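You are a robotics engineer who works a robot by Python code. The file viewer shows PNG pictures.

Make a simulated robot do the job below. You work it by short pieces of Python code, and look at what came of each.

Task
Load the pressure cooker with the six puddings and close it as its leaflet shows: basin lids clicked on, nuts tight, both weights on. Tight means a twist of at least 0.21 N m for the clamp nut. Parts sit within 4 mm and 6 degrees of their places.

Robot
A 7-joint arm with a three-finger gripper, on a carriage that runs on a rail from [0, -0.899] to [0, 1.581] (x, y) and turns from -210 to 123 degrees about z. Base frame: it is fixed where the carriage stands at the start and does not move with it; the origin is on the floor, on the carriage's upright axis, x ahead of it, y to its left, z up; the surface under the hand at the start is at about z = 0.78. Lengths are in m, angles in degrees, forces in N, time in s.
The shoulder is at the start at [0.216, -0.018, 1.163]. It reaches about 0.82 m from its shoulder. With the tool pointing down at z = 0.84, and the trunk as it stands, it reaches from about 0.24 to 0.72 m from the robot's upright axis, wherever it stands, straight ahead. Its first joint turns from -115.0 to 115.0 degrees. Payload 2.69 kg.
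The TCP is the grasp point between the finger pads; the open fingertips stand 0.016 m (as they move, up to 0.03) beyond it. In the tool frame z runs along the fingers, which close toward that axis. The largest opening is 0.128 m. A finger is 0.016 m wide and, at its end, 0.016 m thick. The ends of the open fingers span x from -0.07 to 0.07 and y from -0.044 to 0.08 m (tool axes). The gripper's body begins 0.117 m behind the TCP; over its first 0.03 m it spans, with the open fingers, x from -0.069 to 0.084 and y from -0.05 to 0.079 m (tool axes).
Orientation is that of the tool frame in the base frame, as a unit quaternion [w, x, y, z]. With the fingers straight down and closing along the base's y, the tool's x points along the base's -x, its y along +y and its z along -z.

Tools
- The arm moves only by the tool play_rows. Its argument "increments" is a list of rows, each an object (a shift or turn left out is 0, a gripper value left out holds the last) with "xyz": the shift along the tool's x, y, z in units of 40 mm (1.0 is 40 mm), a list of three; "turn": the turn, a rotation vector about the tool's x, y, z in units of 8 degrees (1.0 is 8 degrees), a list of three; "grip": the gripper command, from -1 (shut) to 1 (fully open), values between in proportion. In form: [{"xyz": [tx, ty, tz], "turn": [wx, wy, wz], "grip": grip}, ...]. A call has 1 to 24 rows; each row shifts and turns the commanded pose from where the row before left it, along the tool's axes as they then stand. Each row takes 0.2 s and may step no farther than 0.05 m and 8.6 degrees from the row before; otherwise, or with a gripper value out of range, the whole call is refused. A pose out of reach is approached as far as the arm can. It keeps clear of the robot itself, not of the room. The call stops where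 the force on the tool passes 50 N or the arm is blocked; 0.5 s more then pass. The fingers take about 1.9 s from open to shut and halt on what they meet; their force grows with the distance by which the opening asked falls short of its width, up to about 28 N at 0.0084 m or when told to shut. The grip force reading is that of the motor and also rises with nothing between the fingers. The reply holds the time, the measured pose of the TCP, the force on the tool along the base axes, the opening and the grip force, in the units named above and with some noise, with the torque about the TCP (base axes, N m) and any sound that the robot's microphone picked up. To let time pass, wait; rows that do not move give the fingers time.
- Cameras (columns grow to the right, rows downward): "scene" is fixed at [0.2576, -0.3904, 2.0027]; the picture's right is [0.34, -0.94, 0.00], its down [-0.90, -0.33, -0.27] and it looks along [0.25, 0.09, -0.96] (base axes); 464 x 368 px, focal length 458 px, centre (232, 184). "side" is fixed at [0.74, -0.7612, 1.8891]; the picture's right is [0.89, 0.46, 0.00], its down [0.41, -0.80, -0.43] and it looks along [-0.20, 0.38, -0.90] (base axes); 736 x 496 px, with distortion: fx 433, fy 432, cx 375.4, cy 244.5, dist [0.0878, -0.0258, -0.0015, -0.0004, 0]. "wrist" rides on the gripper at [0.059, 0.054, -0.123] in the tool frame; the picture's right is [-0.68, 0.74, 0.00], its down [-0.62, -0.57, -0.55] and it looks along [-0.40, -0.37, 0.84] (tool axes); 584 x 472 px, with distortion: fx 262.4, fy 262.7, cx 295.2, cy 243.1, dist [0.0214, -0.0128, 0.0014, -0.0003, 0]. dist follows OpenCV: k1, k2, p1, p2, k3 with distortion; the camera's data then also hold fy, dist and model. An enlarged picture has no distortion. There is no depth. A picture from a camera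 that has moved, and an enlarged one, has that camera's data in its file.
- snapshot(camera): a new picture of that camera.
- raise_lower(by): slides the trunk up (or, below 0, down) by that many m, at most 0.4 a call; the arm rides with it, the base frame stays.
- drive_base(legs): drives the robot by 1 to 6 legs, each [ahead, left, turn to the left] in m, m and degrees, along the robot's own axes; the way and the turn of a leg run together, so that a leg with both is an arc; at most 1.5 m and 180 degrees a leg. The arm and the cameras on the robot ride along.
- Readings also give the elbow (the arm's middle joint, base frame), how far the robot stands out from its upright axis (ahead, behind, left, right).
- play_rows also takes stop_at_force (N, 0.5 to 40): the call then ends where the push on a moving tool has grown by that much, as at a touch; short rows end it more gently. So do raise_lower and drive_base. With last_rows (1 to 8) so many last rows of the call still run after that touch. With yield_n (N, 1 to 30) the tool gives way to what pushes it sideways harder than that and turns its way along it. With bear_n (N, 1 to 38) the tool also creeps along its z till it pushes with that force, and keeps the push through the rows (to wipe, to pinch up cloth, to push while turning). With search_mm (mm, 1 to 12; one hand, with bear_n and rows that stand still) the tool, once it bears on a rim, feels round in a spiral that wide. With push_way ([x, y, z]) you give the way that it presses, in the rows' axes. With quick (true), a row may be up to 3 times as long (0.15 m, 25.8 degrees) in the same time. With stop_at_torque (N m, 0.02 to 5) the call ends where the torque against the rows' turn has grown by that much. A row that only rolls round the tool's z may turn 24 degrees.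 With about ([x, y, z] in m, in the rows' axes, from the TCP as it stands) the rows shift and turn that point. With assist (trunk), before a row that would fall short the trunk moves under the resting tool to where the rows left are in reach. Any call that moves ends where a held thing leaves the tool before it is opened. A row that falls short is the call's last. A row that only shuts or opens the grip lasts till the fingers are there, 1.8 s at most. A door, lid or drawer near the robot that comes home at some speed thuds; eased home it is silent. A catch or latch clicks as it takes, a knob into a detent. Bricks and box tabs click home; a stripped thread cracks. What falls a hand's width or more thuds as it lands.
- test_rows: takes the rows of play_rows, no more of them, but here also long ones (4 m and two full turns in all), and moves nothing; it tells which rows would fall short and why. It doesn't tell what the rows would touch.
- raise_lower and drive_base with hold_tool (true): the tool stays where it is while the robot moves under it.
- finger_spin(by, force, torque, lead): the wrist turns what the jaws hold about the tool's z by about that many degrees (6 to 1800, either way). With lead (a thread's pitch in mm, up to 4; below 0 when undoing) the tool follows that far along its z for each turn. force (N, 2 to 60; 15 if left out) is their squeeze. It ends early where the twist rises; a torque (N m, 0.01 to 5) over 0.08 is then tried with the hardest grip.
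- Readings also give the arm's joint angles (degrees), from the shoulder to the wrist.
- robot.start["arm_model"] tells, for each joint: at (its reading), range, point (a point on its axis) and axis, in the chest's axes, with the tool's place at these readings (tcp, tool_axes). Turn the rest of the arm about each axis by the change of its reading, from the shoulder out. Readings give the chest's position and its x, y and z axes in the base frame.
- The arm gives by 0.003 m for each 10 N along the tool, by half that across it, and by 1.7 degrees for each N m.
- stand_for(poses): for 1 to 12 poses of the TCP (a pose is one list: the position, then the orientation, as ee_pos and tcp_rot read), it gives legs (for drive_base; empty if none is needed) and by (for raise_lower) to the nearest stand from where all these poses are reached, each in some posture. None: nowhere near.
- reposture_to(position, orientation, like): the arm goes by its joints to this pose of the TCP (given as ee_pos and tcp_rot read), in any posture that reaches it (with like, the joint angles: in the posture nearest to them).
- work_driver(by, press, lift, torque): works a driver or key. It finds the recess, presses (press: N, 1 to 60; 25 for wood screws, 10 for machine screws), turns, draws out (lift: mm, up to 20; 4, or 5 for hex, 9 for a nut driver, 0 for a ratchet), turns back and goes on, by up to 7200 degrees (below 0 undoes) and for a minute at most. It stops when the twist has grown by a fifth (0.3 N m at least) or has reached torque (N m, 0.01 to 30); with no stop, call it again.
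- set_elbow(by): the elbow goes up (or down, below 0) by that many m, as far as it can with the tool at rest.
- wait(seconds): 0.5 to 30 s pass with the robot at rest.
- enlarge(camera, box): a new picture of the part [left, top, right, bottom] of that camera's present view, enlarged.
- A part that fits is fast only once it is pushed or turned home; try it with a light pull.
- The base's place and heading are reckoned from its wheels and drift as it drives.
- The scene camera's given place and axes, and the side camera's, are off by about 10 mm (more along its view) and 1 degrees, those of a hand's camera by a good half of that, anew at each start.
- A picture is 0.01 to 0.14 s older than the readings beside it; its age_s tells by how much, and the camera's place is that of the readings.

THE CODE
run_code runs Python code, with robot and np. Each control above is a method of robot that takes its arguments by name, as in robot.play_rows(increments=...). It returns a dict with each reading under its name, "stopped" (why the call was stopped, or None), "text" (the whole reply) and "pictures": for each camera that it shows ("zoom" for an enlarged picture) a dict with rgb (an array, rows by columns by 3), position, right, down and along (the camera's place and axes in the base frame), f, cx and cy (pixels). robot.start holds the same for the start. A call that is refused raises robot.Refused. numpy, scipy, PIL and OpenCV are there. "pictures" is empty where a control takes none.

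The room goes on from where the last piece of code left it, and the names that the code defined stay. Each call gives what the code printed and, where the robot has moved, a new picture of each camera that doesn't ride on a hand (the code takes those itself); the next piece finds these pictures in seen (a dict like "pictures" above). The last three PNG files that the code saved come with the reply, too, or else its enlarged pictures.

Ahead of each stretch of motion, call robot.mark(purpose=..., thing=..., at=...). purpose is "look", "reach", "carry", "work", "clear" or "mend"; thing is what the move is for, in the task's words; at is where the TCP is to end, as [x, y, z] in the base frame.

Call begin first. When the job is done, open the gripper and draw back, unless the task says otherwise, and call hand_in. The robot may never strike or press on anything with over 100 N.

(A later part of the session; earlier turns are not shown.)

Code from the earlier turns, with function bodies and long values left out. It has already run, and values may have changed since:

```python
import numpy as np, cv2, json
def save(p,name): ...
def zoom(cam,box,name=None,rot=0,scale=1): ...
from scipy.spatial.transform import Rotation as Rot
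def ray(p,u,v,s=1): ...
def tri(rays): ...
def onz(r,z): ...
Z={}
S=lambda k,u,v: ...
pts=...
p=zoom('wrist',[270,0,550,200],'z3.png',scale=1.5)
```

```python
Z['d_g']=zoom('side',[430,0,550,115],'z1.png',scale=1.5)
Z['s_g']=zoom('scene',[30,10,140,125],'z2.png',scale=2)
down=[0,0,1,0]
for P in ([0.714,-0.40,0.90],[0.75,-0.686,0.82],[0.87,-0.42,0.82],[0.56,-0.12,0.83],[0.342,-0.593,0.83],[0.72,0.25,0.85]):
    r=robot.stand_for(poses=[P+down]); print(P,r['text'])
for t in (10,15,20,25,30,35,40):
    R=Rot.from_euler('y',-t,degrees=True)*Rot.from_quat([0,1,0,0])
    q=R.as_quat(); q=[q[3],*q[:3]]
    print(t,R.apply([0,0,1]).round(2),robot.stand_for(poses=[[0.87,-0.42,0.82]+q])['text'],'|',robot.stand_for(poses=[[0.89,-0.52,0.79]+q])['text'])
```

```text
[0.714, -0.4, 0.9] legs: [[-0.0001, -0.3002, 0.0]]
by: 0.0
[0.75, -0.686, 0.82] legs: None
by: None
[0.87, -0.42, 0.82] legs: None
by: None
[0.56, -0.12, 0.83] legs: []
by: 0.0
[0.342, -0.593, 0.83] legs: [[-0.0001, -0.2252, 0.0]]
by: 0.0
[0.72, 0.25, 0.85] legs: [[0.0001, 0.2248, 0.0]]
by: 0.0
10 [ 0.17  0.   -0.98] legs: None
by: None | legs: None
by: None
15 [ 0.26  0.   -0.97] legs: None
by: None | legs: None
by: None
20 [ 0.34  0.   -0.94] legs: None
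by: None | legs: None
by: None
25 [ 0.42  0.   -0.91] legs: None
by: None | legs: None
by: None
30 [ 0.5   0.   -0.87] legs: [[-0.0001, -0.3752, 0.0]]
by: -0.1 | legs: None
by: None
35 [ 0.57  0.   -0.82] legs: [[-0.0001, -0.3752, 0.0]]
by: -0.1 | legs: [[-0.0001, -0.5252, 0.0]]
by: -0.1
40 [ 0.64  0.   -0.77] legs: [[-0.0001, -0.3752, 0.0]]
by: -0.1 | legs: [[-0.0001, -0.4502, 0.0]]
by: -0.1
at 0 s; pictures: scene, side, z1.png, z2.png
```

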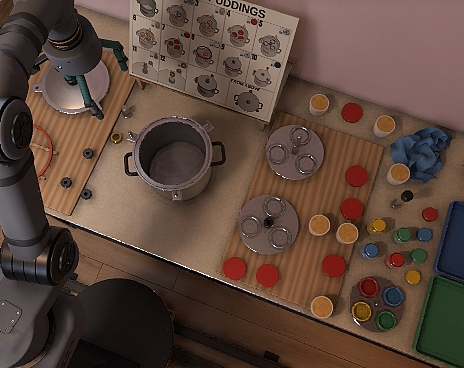

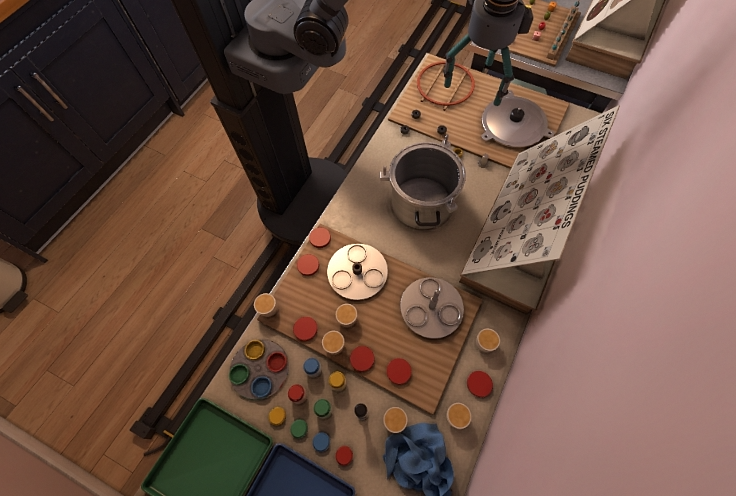

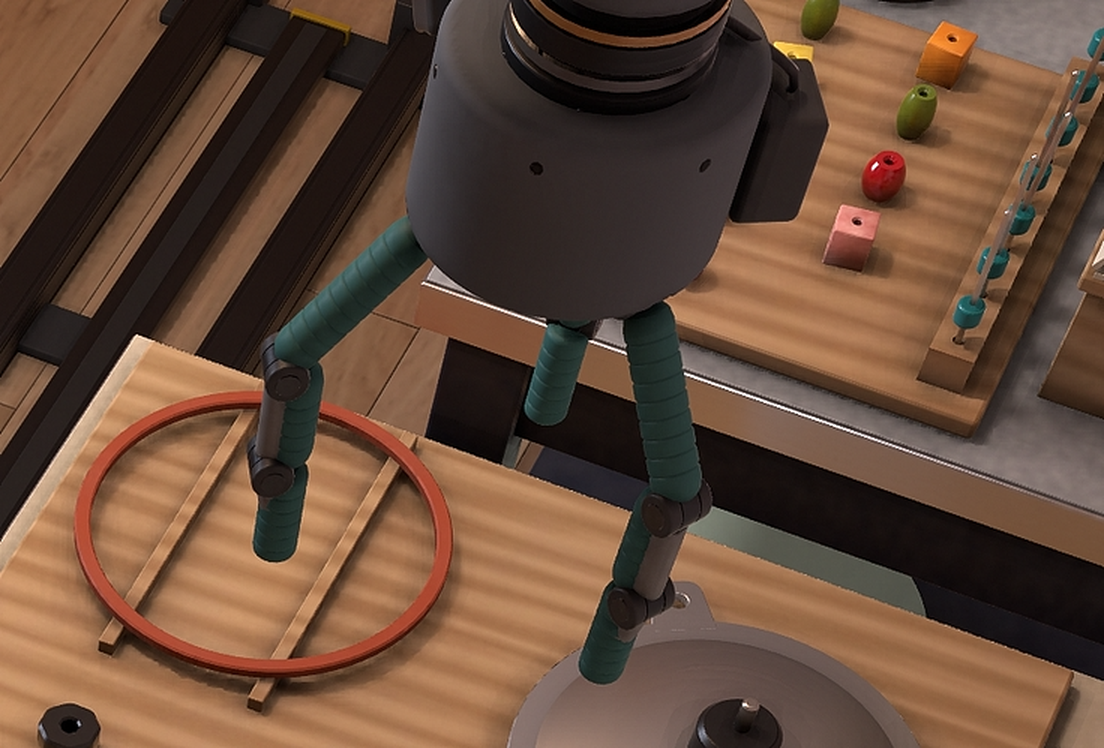

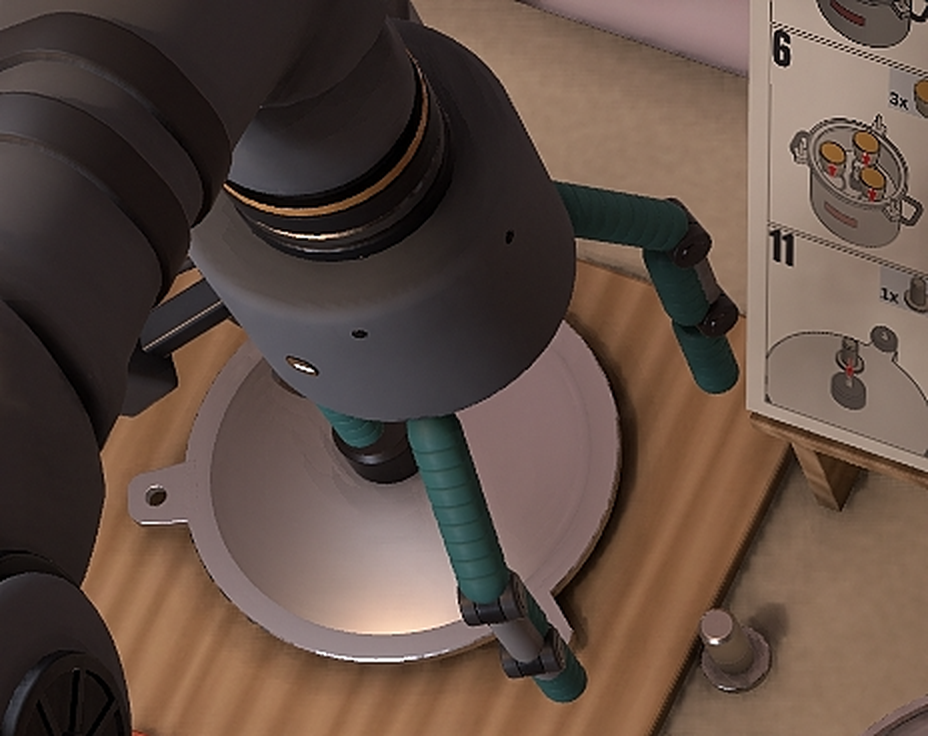

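```python
lib=r'''
import numpy as np, cv2
from PIL import Image
from scipy.spatial.transform import Rotation as Rot
from scipy.optimize import least_squares
from scipy.ndimage import map_coordinates, gaussian_filter
CAL={'scene':np.zeros(6),'side':np.zeros(6),'wrist':np.zeros(6)}
STN={0:np.zeros(3)}   # station -> (dx,dy,dyaw about carriage) : true = reported + this
CUR={'stn':0,'by':0.0}
STY={0:0.0}
def stn_T(s,stn=None):
    d=(stn or STN)[s]; R=Rot.from_euler('z',d[2]).as_matrix(); c=np.array([0,STY[s],0])
    return R, c-R@c+np.array([d[0],d[1],0])
def campose(p,cal=None,stn=None):
    c=(cal or CAL)[p['cam']]
    R=np.array([p['right'],p['down'],p['along']]).T
    U,_,Vt=np.linalg.svd(R);R=U@Vt
    o=np.array(p['position'])+R@c[:3]; R=R@Rot.from_rotvec(c[3:]).as_matrix()
    if p['cam']=='wrist':
        Rs,ts=stn_T(p.get('stn',0),stn); o=Rs@o+ts; R=Rs@R
    return o,R
def proj(p,X,cal=None,stn=None):
    o,R=campose(p,cal,stn); Y=(np.atleast_2d(X)-o)@R
    x=Y[:,0]/Y[:,2];y=Y[:,1]/Y[:,2]
    if p.get('dist') is not None:
        k1,k2,p1,p2,k3=p['dist'];r2=x*x+y*y;f=1+k1*r2+k2*r2**2+k3*r2**3
        x,y=x*f+2*p1*x*y+p2*(r2+2*x*x),y*f+p1*(r2+2*y*y)+2*p2*x*y
    return np.c_[p['cx']+p['f']*x,p['cy']+p.get('fy',p['f'])*y]
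def ray(p,u,v,s=1,cal=None,stn=None):
    u=(u+0.5)/s-0.5; v=(v+0.5)/s-0.5
    if p.get('dist') is not None:
        K=np.array([[p['f'],0,p['cx']],[0,p.get('fy',p['f']),p['cy']],[0,0,1]])
        x,y=cv2.undistortPoints(np.array([[[u,v]]],float),K,np.array(p['dist'],float))[0,0]
    else:
        x=(u-p['cx'])/p['f']; y=(v-p['cy'])/p.get('fy',p['f'])
    o,R=campose(p,cal,stn); d=R@np.array([x,y,1]); return o,d/np.linalg.norm(d)
def zoom(cam,box,name=None,scale=1):
    r=robot.enlarge(camera=cam,box=[int(round(b)) for b in box])
    p=r['pictures']['zoom'];p['cam']=cam;p['stn']=CUR['stn']
    if name: show(p,name,scale)
    return p
def snap(cam,name=None,scale=1):
    p=robot.snapshot(camera=cam)['pictures'][cam];p['cam']=cam;p['stn']=CUR['stn']
    if name: show(p,name,scale)
    return p
def circ(c,n=90,a0=0,a1=360):
    a=np.radians(np.linspace(a0,a1,n,endpoint=(a1-a0<360)))
    return np.c_[c[0]+c[3]*np.cos(a),c[1]+c[3]*np.sin(a),np.full(n,c[2])]
def show(p,name,scale=1,circles=(),pts=(),uv=(),gamma=1):
    a=p['rgb']
    if gamma!=1: a=(255*(a/255.)**gamma).astype(np.uint8)
    im=Image.fromarray(a)
    if scale!=1: im=im.resize((int(im.width*scale),int(im.height*scale)),Image.LANCZOS)
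    a=np.array(im)
    T=lambda q:(np.asarray(q)+0.5)*scale-0.5
    for c in circles:
        for q in T(proj(p,circ(c,72))):
            if np.all(np.abs(q)<5000): cv2.circle(a,(int(q[0]*16),int(q[1]*16)),16,(0,255,0),-1,cv2.LINE_AA,4)
    for X in pts:
        q=T(proj(p,X))[0]
        if np.all(np.abs(q)<5000): cv2.drawMarker(a,(int(round(q[0])),int(round(q[1]))),(0,255,255),cv2.MARKER_CROSS,9,1)
    for q in uv:
        q=T(q);cv2.circle(a,(int(q[0]*16),int(q[1]*16)),16,(255,0,255),-1,cv2.LINE_AA,4)
    if name: Image.fromarray(a).save(name)
    return a
'''
open('lib.py','w').write(lib); exec(lib)
for k,p in Z.items(): p['cam']={'s':'scene','d':'side','w':'wrist'}[k[0]];p['stn']=0
OBS=[]
def ob(name,k,u,v,s=None,sig=1.5):
    s=s or (2 if k[0]=='s' else 1.5)
    OBS.append((name,k,(u+.5)/s-.5,(v+.5)/s-.5,sig/s))
raw={'studA':[('s_pot',126,193),('d_pot',673,35),('w_pot',619,322)],'studB':[('s_pot',703,121),('d_pot',722,482),('w_pot',529,697)],'studC':[('s_pot',461,638),('d_pot',229,257),('w_pot',119,413)],
'wt':[('s_pot',92,20),('d_pot',945,186),('w_lid',235,480)],'ring':[('s_pot',30,232),('d_pot',748,152),('w_lid',120,345),('w_pot',836,111)],
'post':[('s_r1',516,218),('d_r',823,383)],'hub':[('s_r2',451,350),('d_r',277,215)],
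'r1a':[('s_r1',280,405),('d_r',773,360)],'r1b':[('s_r1',583,513),('d_r',681,550)],'r1c':[('s_r1',520,218),('d_r',906,541)],
'r2a':[('s_r2',265,397),('d_r',277,124)],'r2b':[('s_r2',567,511),('d_r',174,300)],'r2c':[('s_r2',507,200),('d_r',389,291)],
'b1':[('s_b1',185,139),('d_b',906,390)],'b2':[('s_b1',592,270),('d_b',808,637)],'b3':[('s_b1',679,567),('d_b',602,651)],
'b4':[('s_b2',568,207),('d_b',441,309)],'b5':[('s_b2',716,251),('d_b',398,400)],'b6':[('s_b2',579,642),('d_b',175,273)],
'l1':[('s_b1',386,195),('d_b',877,533)],'l2':[('s_b1',414,585),('d_b',614,494)],'l3':[('s_b2',739,122),('d_b',493,453)],
'l4':[('s_b2',643,423),('d_b',306,354)],'l5':[('s_b2',294,476),('d_b',315,145)],'l6':[('s_b2',120,439),('d_b',354,54)],
'n1':[('w_lid',92,113),('s_lid',359,462),('d_lid',337,475)],'n2':[('s_lid',268,581),('d_lid',187,385)],'n3':[('s_lid',351,629),('d_lid',122,472)],
'h1':[('w_lid',335,311),('d_lid',591,521)],'h2':[('w_lid',675,444),('d_lid',954,507)],'h3':[('s_lid',151,193),('d_lid',720,275)],'vent':[('w_lid',649,257),('d_lid',779,368)]}
for n,l in raw.items():
    for k,u,v in l: ob(n,k,u,v)
tcp0=np.array([0.5882,0.0633,1.1207])
KNOWN={'fL':(tcp0+[-0.0624,-0.036,-0.012],0.002),'fR':(tcp0+[0.0624,-0.036,-0.012],0.002),'fF':(tcp0+[0,0.072,-0.012],0.002)}
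ob('fL','d_g',274,545,sig=4);ob('fR','d_g',601,668,sig=4);ob('fF','d_g',545,410,sig=4);ob('fR','s_g',714,378,sig=4);ob('fL','s_g',563,686,sig=4)
EQ=[['studA','studB','studC'],['r1a','r1b','r1c','r2a','r2b','r2c'],['b1','b2','b3'],['b4','b5','b6'],['l2','l3','l4','l5','l6'],['n1','n2'],['h1','h2','h3']]
PT={}
def bundle(verbose=True):
    names=sorted({o[0] for o in OBS}); cams=['scene','side','wrist']; stns=[s for s in STN if s!=0]
    for n in names:
        if n not in PT:
            PT[n]=KNOWN[n][0].copy() if n in KNOWN else tri([ray(Z[k],u,v) for m,k,u,v,s in OBS if m==n])[0]
    x0=np.concatenate([CAL[c] for c in cams]+[STN[s] for s in stns]+[PT[n] for n in names])
    byk={}
    for o in OBS: byk.setdefault(o[1],[]).append(o)
    def unpack(x):
        cal={c:x[6*i:6*i+6] for i,c in enumerate(cams)};stn={0:np.zeros(3)}
        for i,s in enumerate(stns): stn[s]=x[18+3*i:21+3*i]
        b=18+3*len(stns)
        return cal,stn,{n:x[b+3*i:b+3*i+3] for i,n in enumerate(names)}
    def res(x):
        cal,stn,P=unpack(x);r=[]
        for k,l in byk.items():
            q=proj(Z[k],np.array([P[o[0]] for o in l]),cal,stn)
            r.append(((q-np.array([o[2:4] for o in l]))/np.array([o[4] for o in l])[:,None]).ravel())
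        for c in cams:
            f=0.55 if c=='wrist' else 1
            r.append(cal[c]/(f*np.array([.007,.007,.012,.012,.012,.012])))
        for s in stns: r.append(stn[s]/np.array([0.002,0.005,0.004]))
        for n,(X,s) in KNOWN.items():
            if n in P: r.append((P[n]-X)/s)
        for g in EQ:
            z=np.array([P[n][2] for n in g if n in P]);r.append((z-z.mean())/0.0004)
        return np.concatenate(r)
    s=least_squares(res,x0,loss='soft_l1',x_scale=0.001)
    cal,stn,P=unpack(s.x);CAL.update(cal);STN.update(stn);PT.update(P)
    sd=np.sqrt(np.diag(np.linalg.inv(s.jac.T@s.jac)))
    if verbose:
        print('cost',s.cost,len(s.fun))
        for i,c in enumerate(cams): print(c,(cal[c][:3]*1000).round(1),np.degrees(cal[c][3:]).round(2),'sd',(sd[6*i:6*i+3]*1000).round(1),np.degrees(sd[6*i+3:6*i+6]).round(2))
        for t in stns: print('stn',t,(stn[t][:2]*1000).round(1),np.degrees(stn[t][2]).round(2))
        for o in OBS:
            e=proj(Z[o[1]],P[o[0]])[0]-o[2:4]
            if np.linalg.norm(e)>2.5*o[4]: print('big',o[0],o[1],e.round(1))
bundle()
for n in PT: print(n,PT[n].round(4))
```

```text
cost 11.899529103984785 204
scene [  0.    3.5 -15.4] [ 0.07 -0.9  -0.07] sd [4.7 4.  9.1] [0.19 0.24 0.28]
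side [ 3.6 -9.6  4. ] [ 0.16 -0.26  0.42] sd [4.8 5.2 9.6] [0.23 0.21 0.28]
wrist [-1.7  1.8 -5.4] [-0.54  0.23  0.1 ] sd [2.2 2.6 2.2] [0.3  0.26 0.24]
b1 [ 0.8632 -0.4088  0.8308]
b2 [ 0.8642 -0.6009  0.8308]
b3 [ 0.7412 -0.6739  0.8308]
b4 [ 0.5282 -0.5133  0.8427]
b5 [ 0.5326 -0.5878  0.8427]
b6 [ 0.3325 -0.5806  0.8427]
fF [0.589  0.1352 1.1084]
fL [0.5259 0.0275 1.1088]
fR [0.6503 0.0272 1.108 ]
h1 [0.635  0.1858 0.8113]
h2 [0.804  0.2815 0.8113]
h3 [0.6376 0.3807 0.8113]
hub [ 0.4903 -0.3871  0.8366]
l1 [ 0.8863 -0.5065  0.7952]
l2 [ 0.7017 -0.5709  0.8085]
l3 [ 0.6087 -0.5853  0.8086]
l4 [ 0.4457 -0.5841  0.8086]
l5 [ 0.3614 -0.4309  0.8086]
l6 [ 0.3483 -0.3442  0.8086]
n1 [0.5035 0.1498 0.8162]
n2 [0.4053 0.1709 0.8162]
n3 [0.3959 0.109  0.805 ]
post [ 0.7083 -0.3888  0.9279]
r1a [ 0.6843 -0.3465  0.8139]
r1b [ 0.6836 -0.4306  0.8138]
r1c [ 0.7568 -0.3893  0.8137]
r2a [ 0.4661 -0.345   0.8138]
r2b [ 0.4653 -0.4294  0.8138]
r2c [ 0.5385 -0.3876  0.8137]
ring [0.5781 0.1014 0.8037]
studA [0.5573 0.0087 0.9697]
studB [ 0.6482 -0.1629  0.9695]
studC [ 0.454  -0.1553  0.9697]
vent [0.692  0.2821 0.861 ]
wt [0.6612 0.1056 0.8251]
at 0 s; pictures: none, as the robot has not moved
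```

```python
lib2=r'''
def edges(p,c,w=4,a0=0,a1=360,n=72,sign=0,chan=None,thr=1.5):
    a=p['rgb'].astype(float)
    g=gaussian_filter(a,(0.7,0.7,0)) if chan is None else gaussian_filter(a@np.array(chan,float),0.7)[...,None]
    Q=proj(p,circ(c,n,a0,a1)); c2=list(c);c2[3]+=1e-4
    Qt=proj(p,circ(c,n,a0+0.1,a1+0.1)); Qo=proj(p,circ(c2,n,a0,a1))
    t=Qt-Q;t/=np.linalg.norm(t,axis=1)[:,None];N=np.c_[t[:,1],-t[:,0]];N*=np.sign(np.sum(N*(Qo-Q),1))[:,None]
    s=np.arange(-w,w+.01,0.25);out=[]
    for q,nn,tt in zip(Q,N,t):
        if not(w+2<q[0]<a.shape[1]-w-3 and w+2<q[1]<a.shape[0]-w-3): continue
        pr=0
        for k in(-1,0,1):
            xy=q+s[:,None]*nn+k*tt
            pr=pr+np.stack([map_coordinates(g[...,j],[xy[:,1],xy[:,0]],order=1) for j in range(g.shape[2])],1)/3
        d=np.gradient(pr,0.25,axis=0)
        m=np.linalg.norm(d,axis=1) if sign==0 else sign*d.sum(1)
        m=gaussian_filter(m,1.5);i=int(np.argmax(m))
        if 0<i<len(s)-1 and m[i]>thr:
            den=m[i-1]-2*m[i]+m[i+1];off=0.5*(m[i-1]-m[i+1])/den if den<0 else 0
            out.append(q+(s[i]+0.25*off)*nn)
    return np.array(out).reshape(-1,2)
def rays(p,E):
    E=np.asarray(E,float)
    if p.get('dist') is not None:
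        K=np.array([[p['f'],0,p['cx']],[0,p.get('fy',p['f']),p['cy']],[0,0,1]])
        xy=cv2.undistortPoints(E[:,None,:],K,np.array(p['dist'],float))[:,0]
    else: xy=(E-[p['cx'],p['cy']])/[p['f'],p.get('fy',p['f'])]
    o,R=campose(p);return o,np.c_[xy,np.ones(len(xy))]@R.T
def fitc(views,c,free=(0,1,2,3),ws=(6,3,2),**kw):
    c=np.array(c,float);free=list(free)
    for w in ws:
        Es=[edges(v[0],c,w=w,**{**kw,**(v[1] if len(v)>1 else {})}) for v in views]
        RS=[rays(v[0],E) for v,E in zip(views,Es) if len(E)]
        def res(x):
            cc=c.copy();cc[free]=x;r=[]
            for o,d in RS:
                P=o+d*((cc[2]-o[2])/d[:,2])[:,None];r.append(np.hypot(P[:,0]-cc[0],P[:,1]-cc[1])-cc[3])
            return np.concatenate(r)*1000
        s=least_squares(res,c[free],loss='cauchy',f_scale=0.25,x_scale=0.001);c[free]=s.x
    return c,np.median(np.abs(s.fun)),Es
def tile(arrs,name,cols=2):
    h=max(a.shape[0] for a in arrs);w=max(a.shape[1] for a in arrs);rows=-(-len(arrs)//cols)
    o=np.zeros((h*rows,w*cols,3),np.uint8)
    for i,a in enumerate(arrs): o[i//cols*h:i//cols*h+a.shape[0],i%cols*w:i%cols*w+a.shape[1]]=a
    Image.fromarray(o).save(name)
def zoomat(cam,X,size,ref=None):
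    ref=ref or snap(cam); q=proj(ref,X)[0];o,R=campose(ref)
    h=size*ref['f']/((np.asarray(X)-o)@R)[2]/2;H,W=ref['rgb'].shape[:2];asp=W/H
    h=min(max(h,H/12),H/2);x0=np.clip(q[0]-h*asp,0,W-2*h*asp);y0=np.clip(q[1]-h,0,H-2*h)
    return zoom(cam,[x0,y0,x0+2*h*asp,y0+2*h])
'''
open('lib2.py','w').write(lib2);exec(lib2)
pc=(PT['studA']+PT['studB']+PT['studC'])/3;print(pc,[np.linalg.norm(PT[s]-pc).round(4) for s in('studA','studB','studC')],[np.degrees(np.arctan2(*(PT[s]-pc)[1::-1])).round(1) for s in('studA','studB','studC')])
V=[(Z['s_pot'],),(Z['d_pot'],),(Z['w_pot'],)]
cin,e,Es=fitc(V,[pc[0],pc[1],0.942,0.084],sign=1);print('inner',cin.round(4),e)
cout,e,Es2=fitc(V[:2],[pc[0],pc[1],0.944,0.1],ws=(4,3,2));print('outer',cout.round(4),e)
cbot,e,Es3=fitc([(Z['s_pot'],dict(a0=-40,a1=110)),(Z['d_pot'],dict(a0=60,a1=160))],[pc[0],pc[1],0.787,0.083],free=(2,3),sign=-1,thr=0.3);print('bottom',cbot.round(4),e)
show(Z['s_pot'],'z1.png',2,[cin,cout,cbot],gamma=0.7);show(Z['d_pot'],'z2.png',1.5,[cin,cout,cbot],gamma=0.7)
r1,e,_=fitc([(Z['s_r1'],),(Z['d_r'],)],[0.7083,-0.3888,0.808,0.08]);print('rack1',r1.round(4),e)
r2,e,_=fitc([(Z['s_r2'],),(Z['d_r'],)],[0.490,-0.3873,0.808,0.08]);print('rack2',r2.round(4),e)
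for b,k in (('b1','s_b1'),('b2','s_b1'),('b4','s_b2'),('b5','s_b2')):
    c,e,_=fitc([(Z[k],),(Z['d_b'],)],[*PT[b],0.026],ws=(2,2));print(b,c.round(4),e)
for b,k in (('l1','s_b1'),('l2','s_b1'),('l5','s_b2'),('l6','s_b2')):
    c,e,_=fitc([(Z[k],),(Z['d_b'],)],[*PT[b],0.028],ws=(2,2),chan=[1,-1,0]);print(b,c.round(4),e)
A=[show(zoomat('scene',PT[n],0.1),None,1.3) for n in('b2','l1')]+[show(zoomat('side',PT[n],0.1),None,0.9) for n in('b6','l6')]
tile(A,'z3.png')
```

```text
[ 0.55315141 -0.10315407  0.96964771] [np.float64(0.1119), np.float64(0.1122), np.float64(0.1121)] [np.float64(87.9), np.float64(-32.1), np.float64(-152.3)]
inner [ 0.5531 -0.1034  0.9332  0.0846] 0.18568212349856505
outer [ 0.5516 -0.1046  0.944   0.0991] 0.16257657787033253
bottom [ 0.5532 -0.1032  0.7972  0.0783] 0.3563039928475495
rack1 [ 0.7084 -0.389   0.8073  0.0813] 0.13064178120389403
rack2 [ 0.4898 -0.3872  0.8071  0.0812] 0.10405577049801135
b1 [ 0.8641 -0.4088  0.8292  0.0268] 0.14614711254478696
b2 [ 0.8647 -0.6006  0.8284  0.0269] 0.1250746277637084
b4 [ 0.5275 -0.5134  0.842   0.0269] 0.14303791986045034
b5 [ 0.5319 -0.5879  0.8417  0.0269] 0.152011896564953
l1 [ 0.8867 -0.5068  0.7929  0.0298] 0.151186723093312
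l2 [ 0.7017 -0.5713  0.8051  0.0298] 0.09976647770793684
l5 [ 0.361  -0.4305  0.807   0.0298] 0.23400476917300428
l6 [ 0.348  -0.344   0.8073  0.0298] 0.22043677747323603
at 0 s; pictures: z1.png, z2.png, z3.png
```

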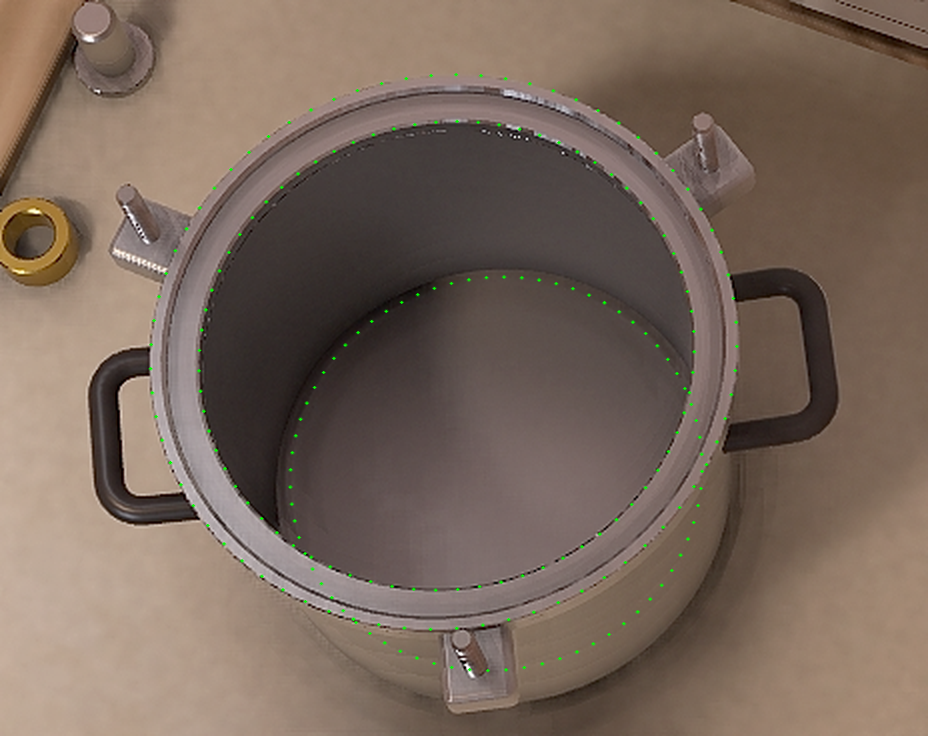

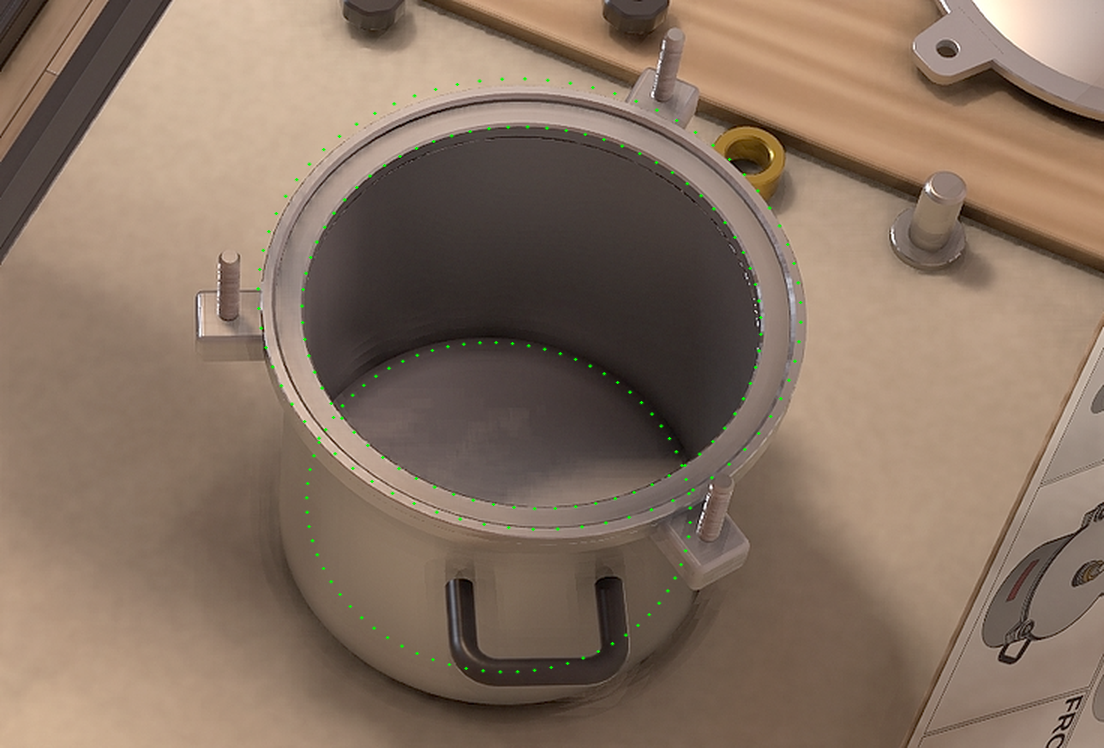

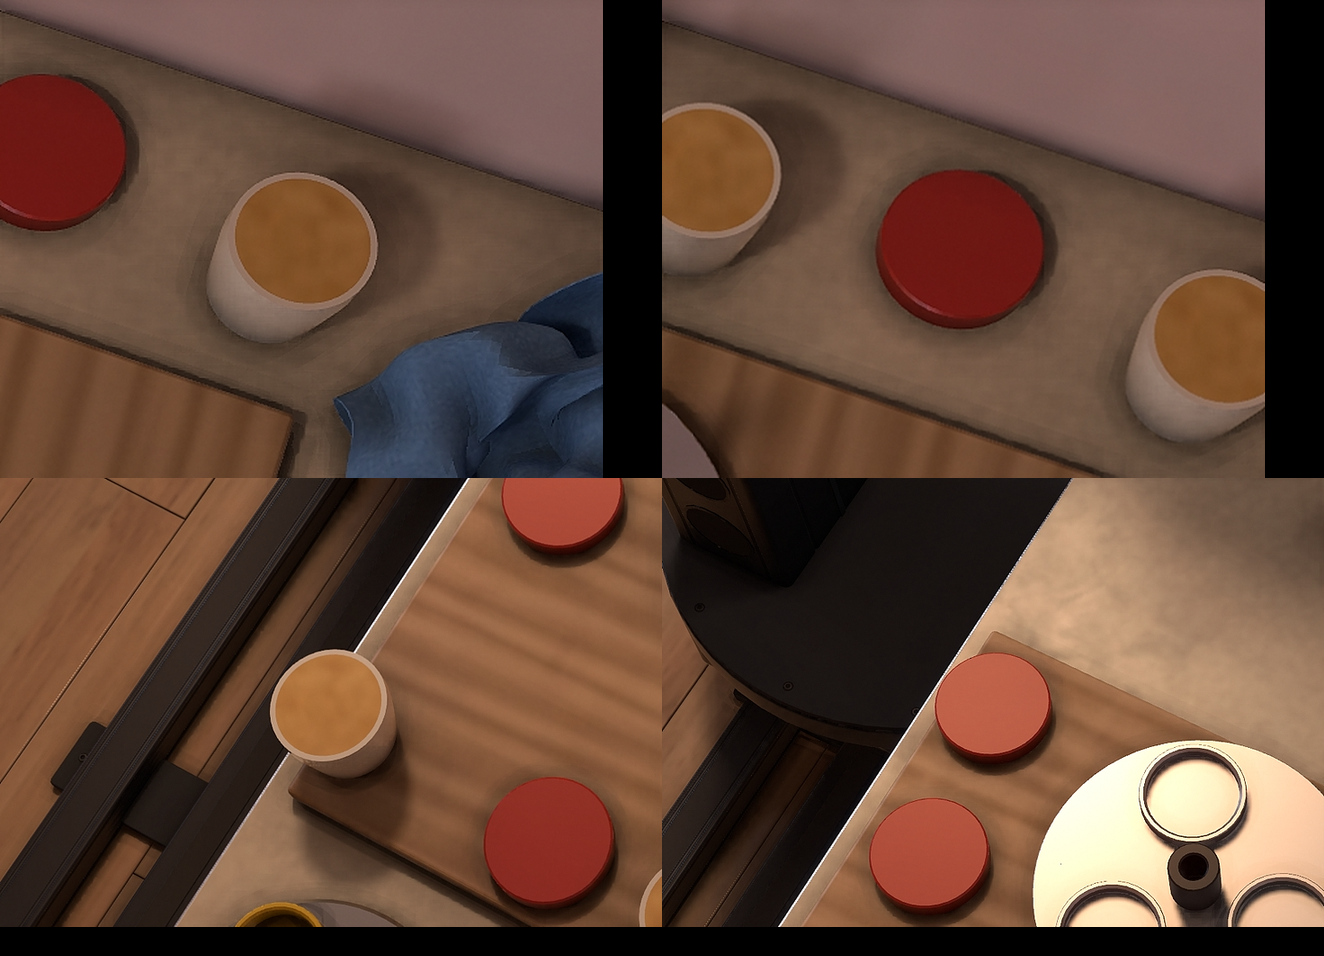

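```python
T=lambda l: tri([ray(Z[k],u,v,2 if k[0]=='s' else 1.5) for k,u,v in l])
for n,l in {'kn_up':[('d_g',655,517),('s_g',686,246)],'kn_lo':[('d_g',622,609),('s_g',716,316)]}.items():
    X,e=T(l);d=X-tcp0;print(n,'radial',(d@[.866,-.5,0]).round(4),'side',(d@[-.5,-.866,0]).round(4),'z',d[2].round(4),np.round(e,4))
Z['w0']=snap('wrist')
a=zoom('wrist',[370,110,570,270]);b=zoom('wrist',[10,160,210,320]);c=zoom('wrist',[250,290,400,470])
tile([show(x,None,1,gamma=0.7) for x in(a,b,c)],'z1.png')
sh=[0.7083,-0.3888,0.880,0.008]
a=zoomat('scene',[0.7083,-0.3888,0.87],0.1);b=zoomat('side',[0.7083,-0.3888,0.87],0.1)
tile([show(a,None,1.8,[sh,[0.7083,-0.3888,0.808,0.008],[0.7083,-0.3888,0.926,0.006]],gamma=0.7),show(b,None,1.35,[sh,[0.7083,-0.3888,0.808,0.008],[0.7083,-0.3888,0.926,0.006]],gamma=0.7)],'z2.png')
tile([show(zoom('scene',[x-32,y-28,x+32,y+28]),None,1.5,gamma=0.7) for x,y in((177,17),(207,25),(240,36),(270,44))],'z3.png')
```

```text
kn_up radial 0.0797 side 0.0073 z 0.0671 [0.0008 0.0008]
kn_lo radial 0.0791 side 0.0077 z 0.0262 [0.0006 0.0006]
Traceback (most recent call last):
  File "code11", line 10, in <module>
    tile([show(zoom('scene',[x-32,y-28,x+32,y+28]),None,1.5,gamma=0.7) for x,y in((177,17),(207,25),(240,36),(270,44))],'z3.png')
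               ~~~~^^^^^^^^^^^^^^^^^^^^^^^^^^^^^^^
Refused: -11 is not a number from 0 to 368
at 0 s; pictures: z1.png, z2.png
```

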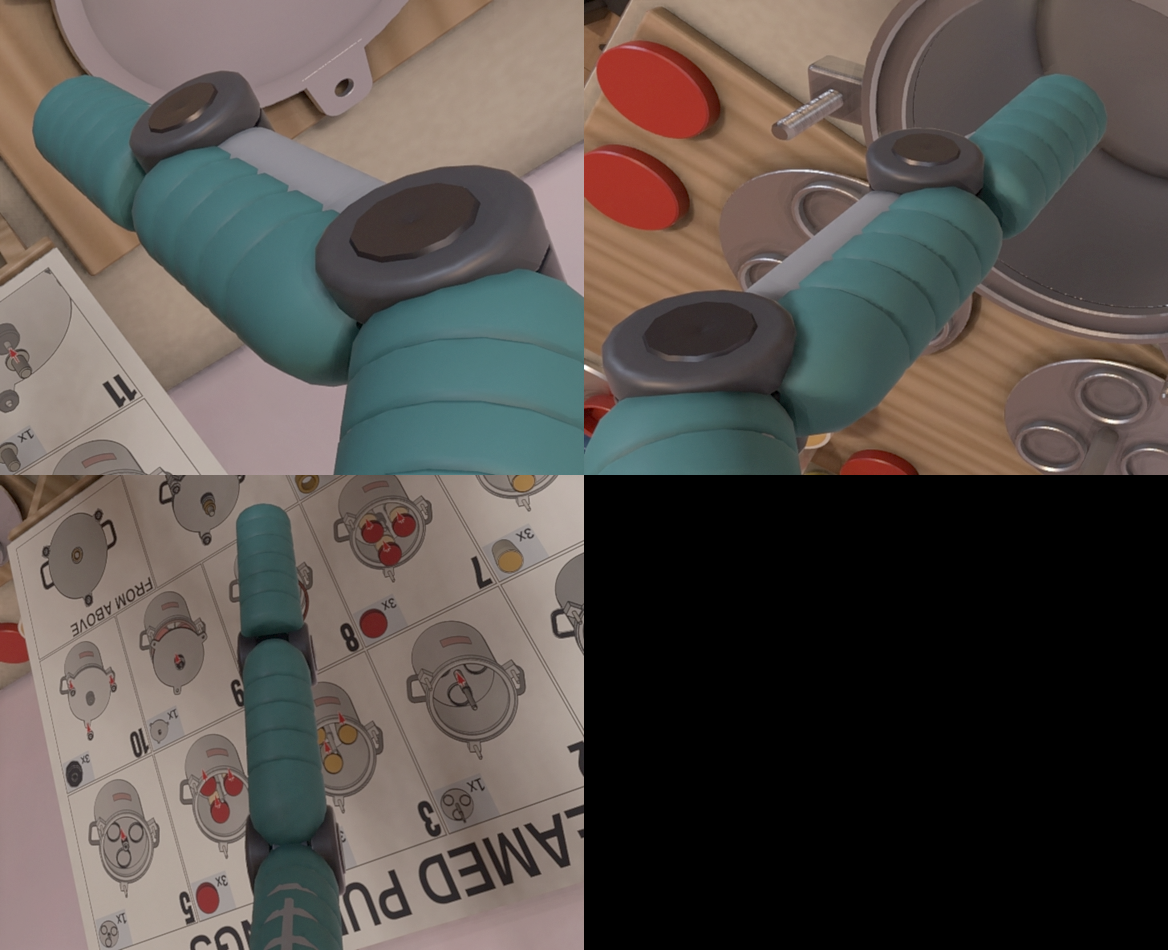

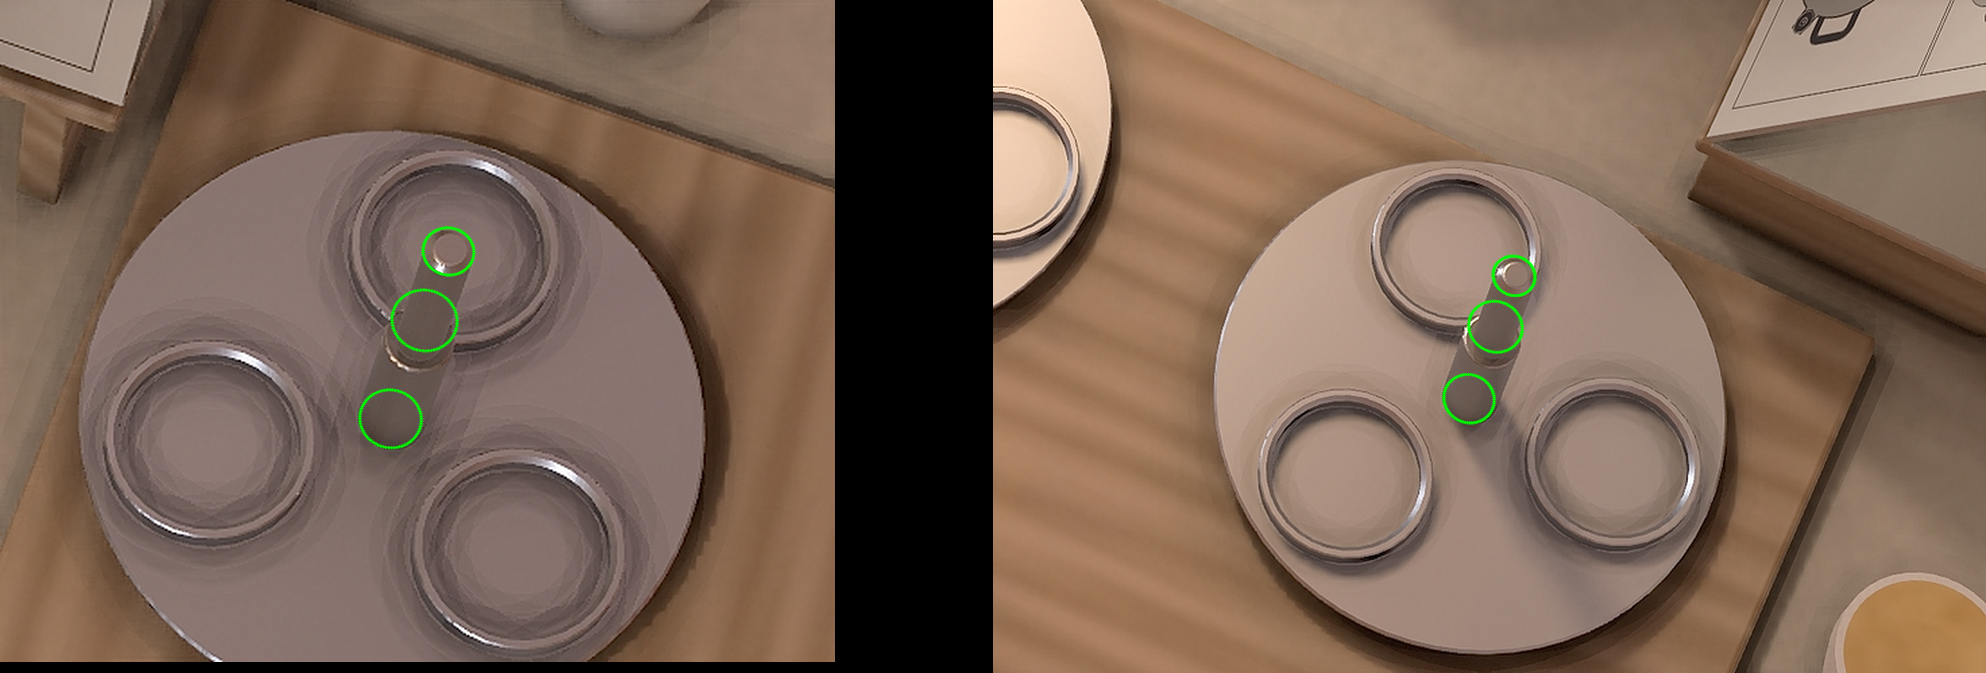

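```python
tile([show(zoom('scene',[x-30,max(y-24,0),x+30,max(y-24,0)+48]),None,1.6,gamma=0.7) for x,y in((177,17),(207,25),(240,36),(270,44))],'z1.png')
def fingers(ro,beta,phi,tx,ty,ztip,open_mm=0,off=0,zc=None):
    # local frame: pot centre origin, object centre (0.0485,0); returns finger sample spheres
    h0=ro+0.008;b=np.radians(beta);ph=np.radians(phi)
    e3=np.array([-np.cos(ph),-np.sin(ph),0]);ep=np.array([np.sin(ph),-np.cos(ph),0]);up=np.array([0,0,1.])
    c=np.array([0.0485+off,0,zc]);m=c-e3*h0*np.sin(b);r=h0*np.cos(b)*2/np.sqrt(3)
    R=Rot.from_rotvec(ep*np.radians(tx)*np.sign(np.cross(ep,e3)@up)).as_matrix()
    e3=R@e3;up=R@up
    ax=m+e3*r/2;r2=r+open_mm/1000;out=[]
    for d in(e3,-e3/2+ep*.866,-e3/2-ep*.866):
        s=np.cross(up,d);L=[]
        for z in np.arange(0.004,0.085,0.004): L.append([*(ax+d*r2+up*(z-ztip)),0.008 if z>0.005 else 0.0072])
        for z in(0.042,0.083):
            for k in(-1,1): L.append([*(ax+d*(r2+0.010)+s*k*0.0045+up*(z-ztip)),0.0055])
        out.append(np.array(L))
    return out
def clear(F,ro_n,ztop_n,zrim,rpost,nb=(1,-1),Ri=0.0843):
    A=np.vstack(F);rr=np.hypot(A[:,0],A[:,1])
    w=np.min(np.hypot(np.maximum(Ri-rr,-1),np.maximum(A[:,2]-zrim,0))*np.where((rr<Ri)|(A[:,2]>zrim),1,-1)-A[:,3])
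    p=np.min(rr-rpost(A[:,2])-A[:,3]);n=1
    for s in nb:
        d=np.hypot(A[:,0]+0.02425,A[:,1]-s*0.042)-ro_n
        n=min(n,np.min(np.where(d>0,np.hypot(d,np.maximum(A[:,2]-ztop_n,0)),A[:,2]-ztop_n)-A[:,3]))
    return np.array([w,p,n])*1000
rp=lambda z:np.where(z<0.064,0.008,np.where(z<0.124,0.006,-1))
for name,ro,ron,ztn,zc,zt,zrim,rpp,nb in (('low basin 1,2',0.0269,0.0269,0.045,0.043,0.009,0.137,rp,(1,)),('low basin3',0.0269,0.0269,0.045,0.043,0.009,0.137,rp,(1,-1)),('low lid',0.0298,0.0298,0.047,0.042,0.006,0.137,rp,(1,-1)),
    ('up basin3',0.0269,0.0269,0.045,0.043,0.009,0.072,lambda z:np.where(z<0.03,0.0125,np.where(z<0.06,0.006,-1)),(1,-1))):
    best=[]
    for beta in range(-14,31,2):
        b=[]
        for phi in range(0,62,2):
            for tx in(-6,-3,0,3,6,9,12,15,20):
                c=np.minimum(clear(fingers(ro,beta,phi,tx,0,zt,0,zc=zc),ron,ztn,zrim,rpp,nb),clear(fingers(ro,beta,phi,tx,0,zt,1.5,zc=zc),ron,ztn,zrim,rpp,nb))
                b.append((round(c.min(),1),beta,phi,tx,c.round(1).tolist()))
        best.append(max(b))
    print(name);[print('  ',b) for b in best[::2]]
```

```text
low basin 1,2
   (np.float64(8.1), -14, 16, -6, [8.2, 8.1, 21.4])
   (np.float64(6.3), -10, 16, -6, [6.3, 6.9, 23.3])
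   (np.float64(4.5), -6, 16, -6, [4.5, 5.4, 25.3])
   (np.float64(2.7), -2, 16, -6, [2.7, 3.8, 25.6])
   (np.float64(1.0), 2, 16, -6, [1.0, 2.1, 25.5])
   (np.float64(-0.5), 6, 16, -6, [-0.5, 0.4, 25.5])
   (np.float64(-2.0), 10, 16, -6, [-2.0, -1.2, 25.6])
   (np.float64(-3.4), 14, 16, -6, [-3.4, -2.3, 25.8])
   (np.float64(-4.3), 18, 14, -6, [-4.1, -4.3, 24.6])
   (np.float64(-5.3), 22, 14, -6, [-5.3, -4.3, 25.5])
   (np.float64(-5.8), 26, 12, -6, [-5.8, -4.8, 25.3])
   (np.float64(-6.5), 30, 0, 0, [-5.8, -6.5, 20.6])
low basin3
   (np.float64(2.7), -14, 2, 0, [12.9, 2.7, 4.9])
   (np.float64(1.5), -10, 4, 0, [9.8, 1.5, 2.9])
   (np.float64(0.3), -6, 6, 0, [6.7, 0.3, 1.1])
   (np.float64(-0.8), -2, 8, 0, [3.8, -0.8, -0.1])
   (np.float64(-1.8), 2, 10, 0, [1.1, -1.8, -0.9])
   (np.float64(-2.4), 6, 14, 0, [-2.3, -1.0, -2.4])
   (np.float64(-2.0), 10, 16, -6, [-2.0, -1.2, -1.8])
   (np.float64(-3.4), 14, 16, -6, [-3.4, -2.3, 0.8])
   (np.float64(-4.3), 18, 14, -6, [-4.1, -4.3, 4.7])
   (np.float64(-5.3), 22, 14, -6, [-5.3, -4.3, 7.7])
   (np.float64(-5.8), 26, 12, -6, [-5.8, -4.8, 11.8])
   (np.float64(-6.5), 30, 0, 0, [-5.8, -6.5, 20.6])
low lid
   (np.float64(4.2), -14, 0, 3, [9.7, 6.0, 4.2])
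   (np.float64(4.2), -10, 0, 3, [7.3, 4.4, 4.2])
   (np.float64(4.3), -6, 0, 0, [8.2, 4.6, 4.3])
   (np.float64(2.3), -2, 0, 0, [6.0, 2.3, 4.4])
   (np.float64(0.1), 2, 4, 0, [1.9, 0.1, 0.3])
   (np.float64(-2.1), 6, 6, 0, [-1.0, -2.1, -0.8])
   (np.float64(-3.2), 10, 10, -3, [-3.1, -2.8, -3.2])
   (np.float64(-4.0), 14, 12, -6, [-4.0, -3.8, -2.9])
   (np.float64(-5.5), 18, 12, -6, [-5.5, -5.5, -0.3])
   (np.float64(-6.9), 22, 12, -6, [-6.9, -5.9, 2.7])
   (np.float64(-7.4), 26, 10, -6, [-7.4, -7.4, 7.0])
   (np.float64(-7.9), 30, 8, -6, [-7.9, -7.6, 11.3])
up basin3
   (np.float64(4.7), -14, 2, 0, [13.4, 4.7, 4.9])
   (np.float64(3.2), -10, 2, 0, [11.3, 3.2, 5.2])
   (np.float64(1.8), -6, 4, 0, [8.3, 1.8, 3.3])
   (np.float64(0.3), -2, 6, 0, [5.5, 0.3, 1.9])
   (np.float64(-0.6), 2, 10, 6, [-0.6, -0.6, -0.2])
   (np.float64(-0.9), 6, 12, 0, [0.2, -0.5, -0.9])
   (np.float64(-0.7), 10, 14, -3, [-0.2, -0.7, -0.3])
   (np.float64(-0.3), 14, 16, -6, [-0.3, -0.3, 0.8])
   (np.float64(-0.6), 18, 16, -6, [-0.6, -0.6, 3.7])
   (np.float64(-0.9), 22, 16, -6, [-0.9, -0.6, 6.9])
   (np.float64(-1.3), 26, 14, -6, [-1.0, -1.3, 11.0])
   (np.float64(-1.2), 30, 10, -3, [-1.2, -0.6, 16.3])
at 0 s; pictures: z1.png
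```

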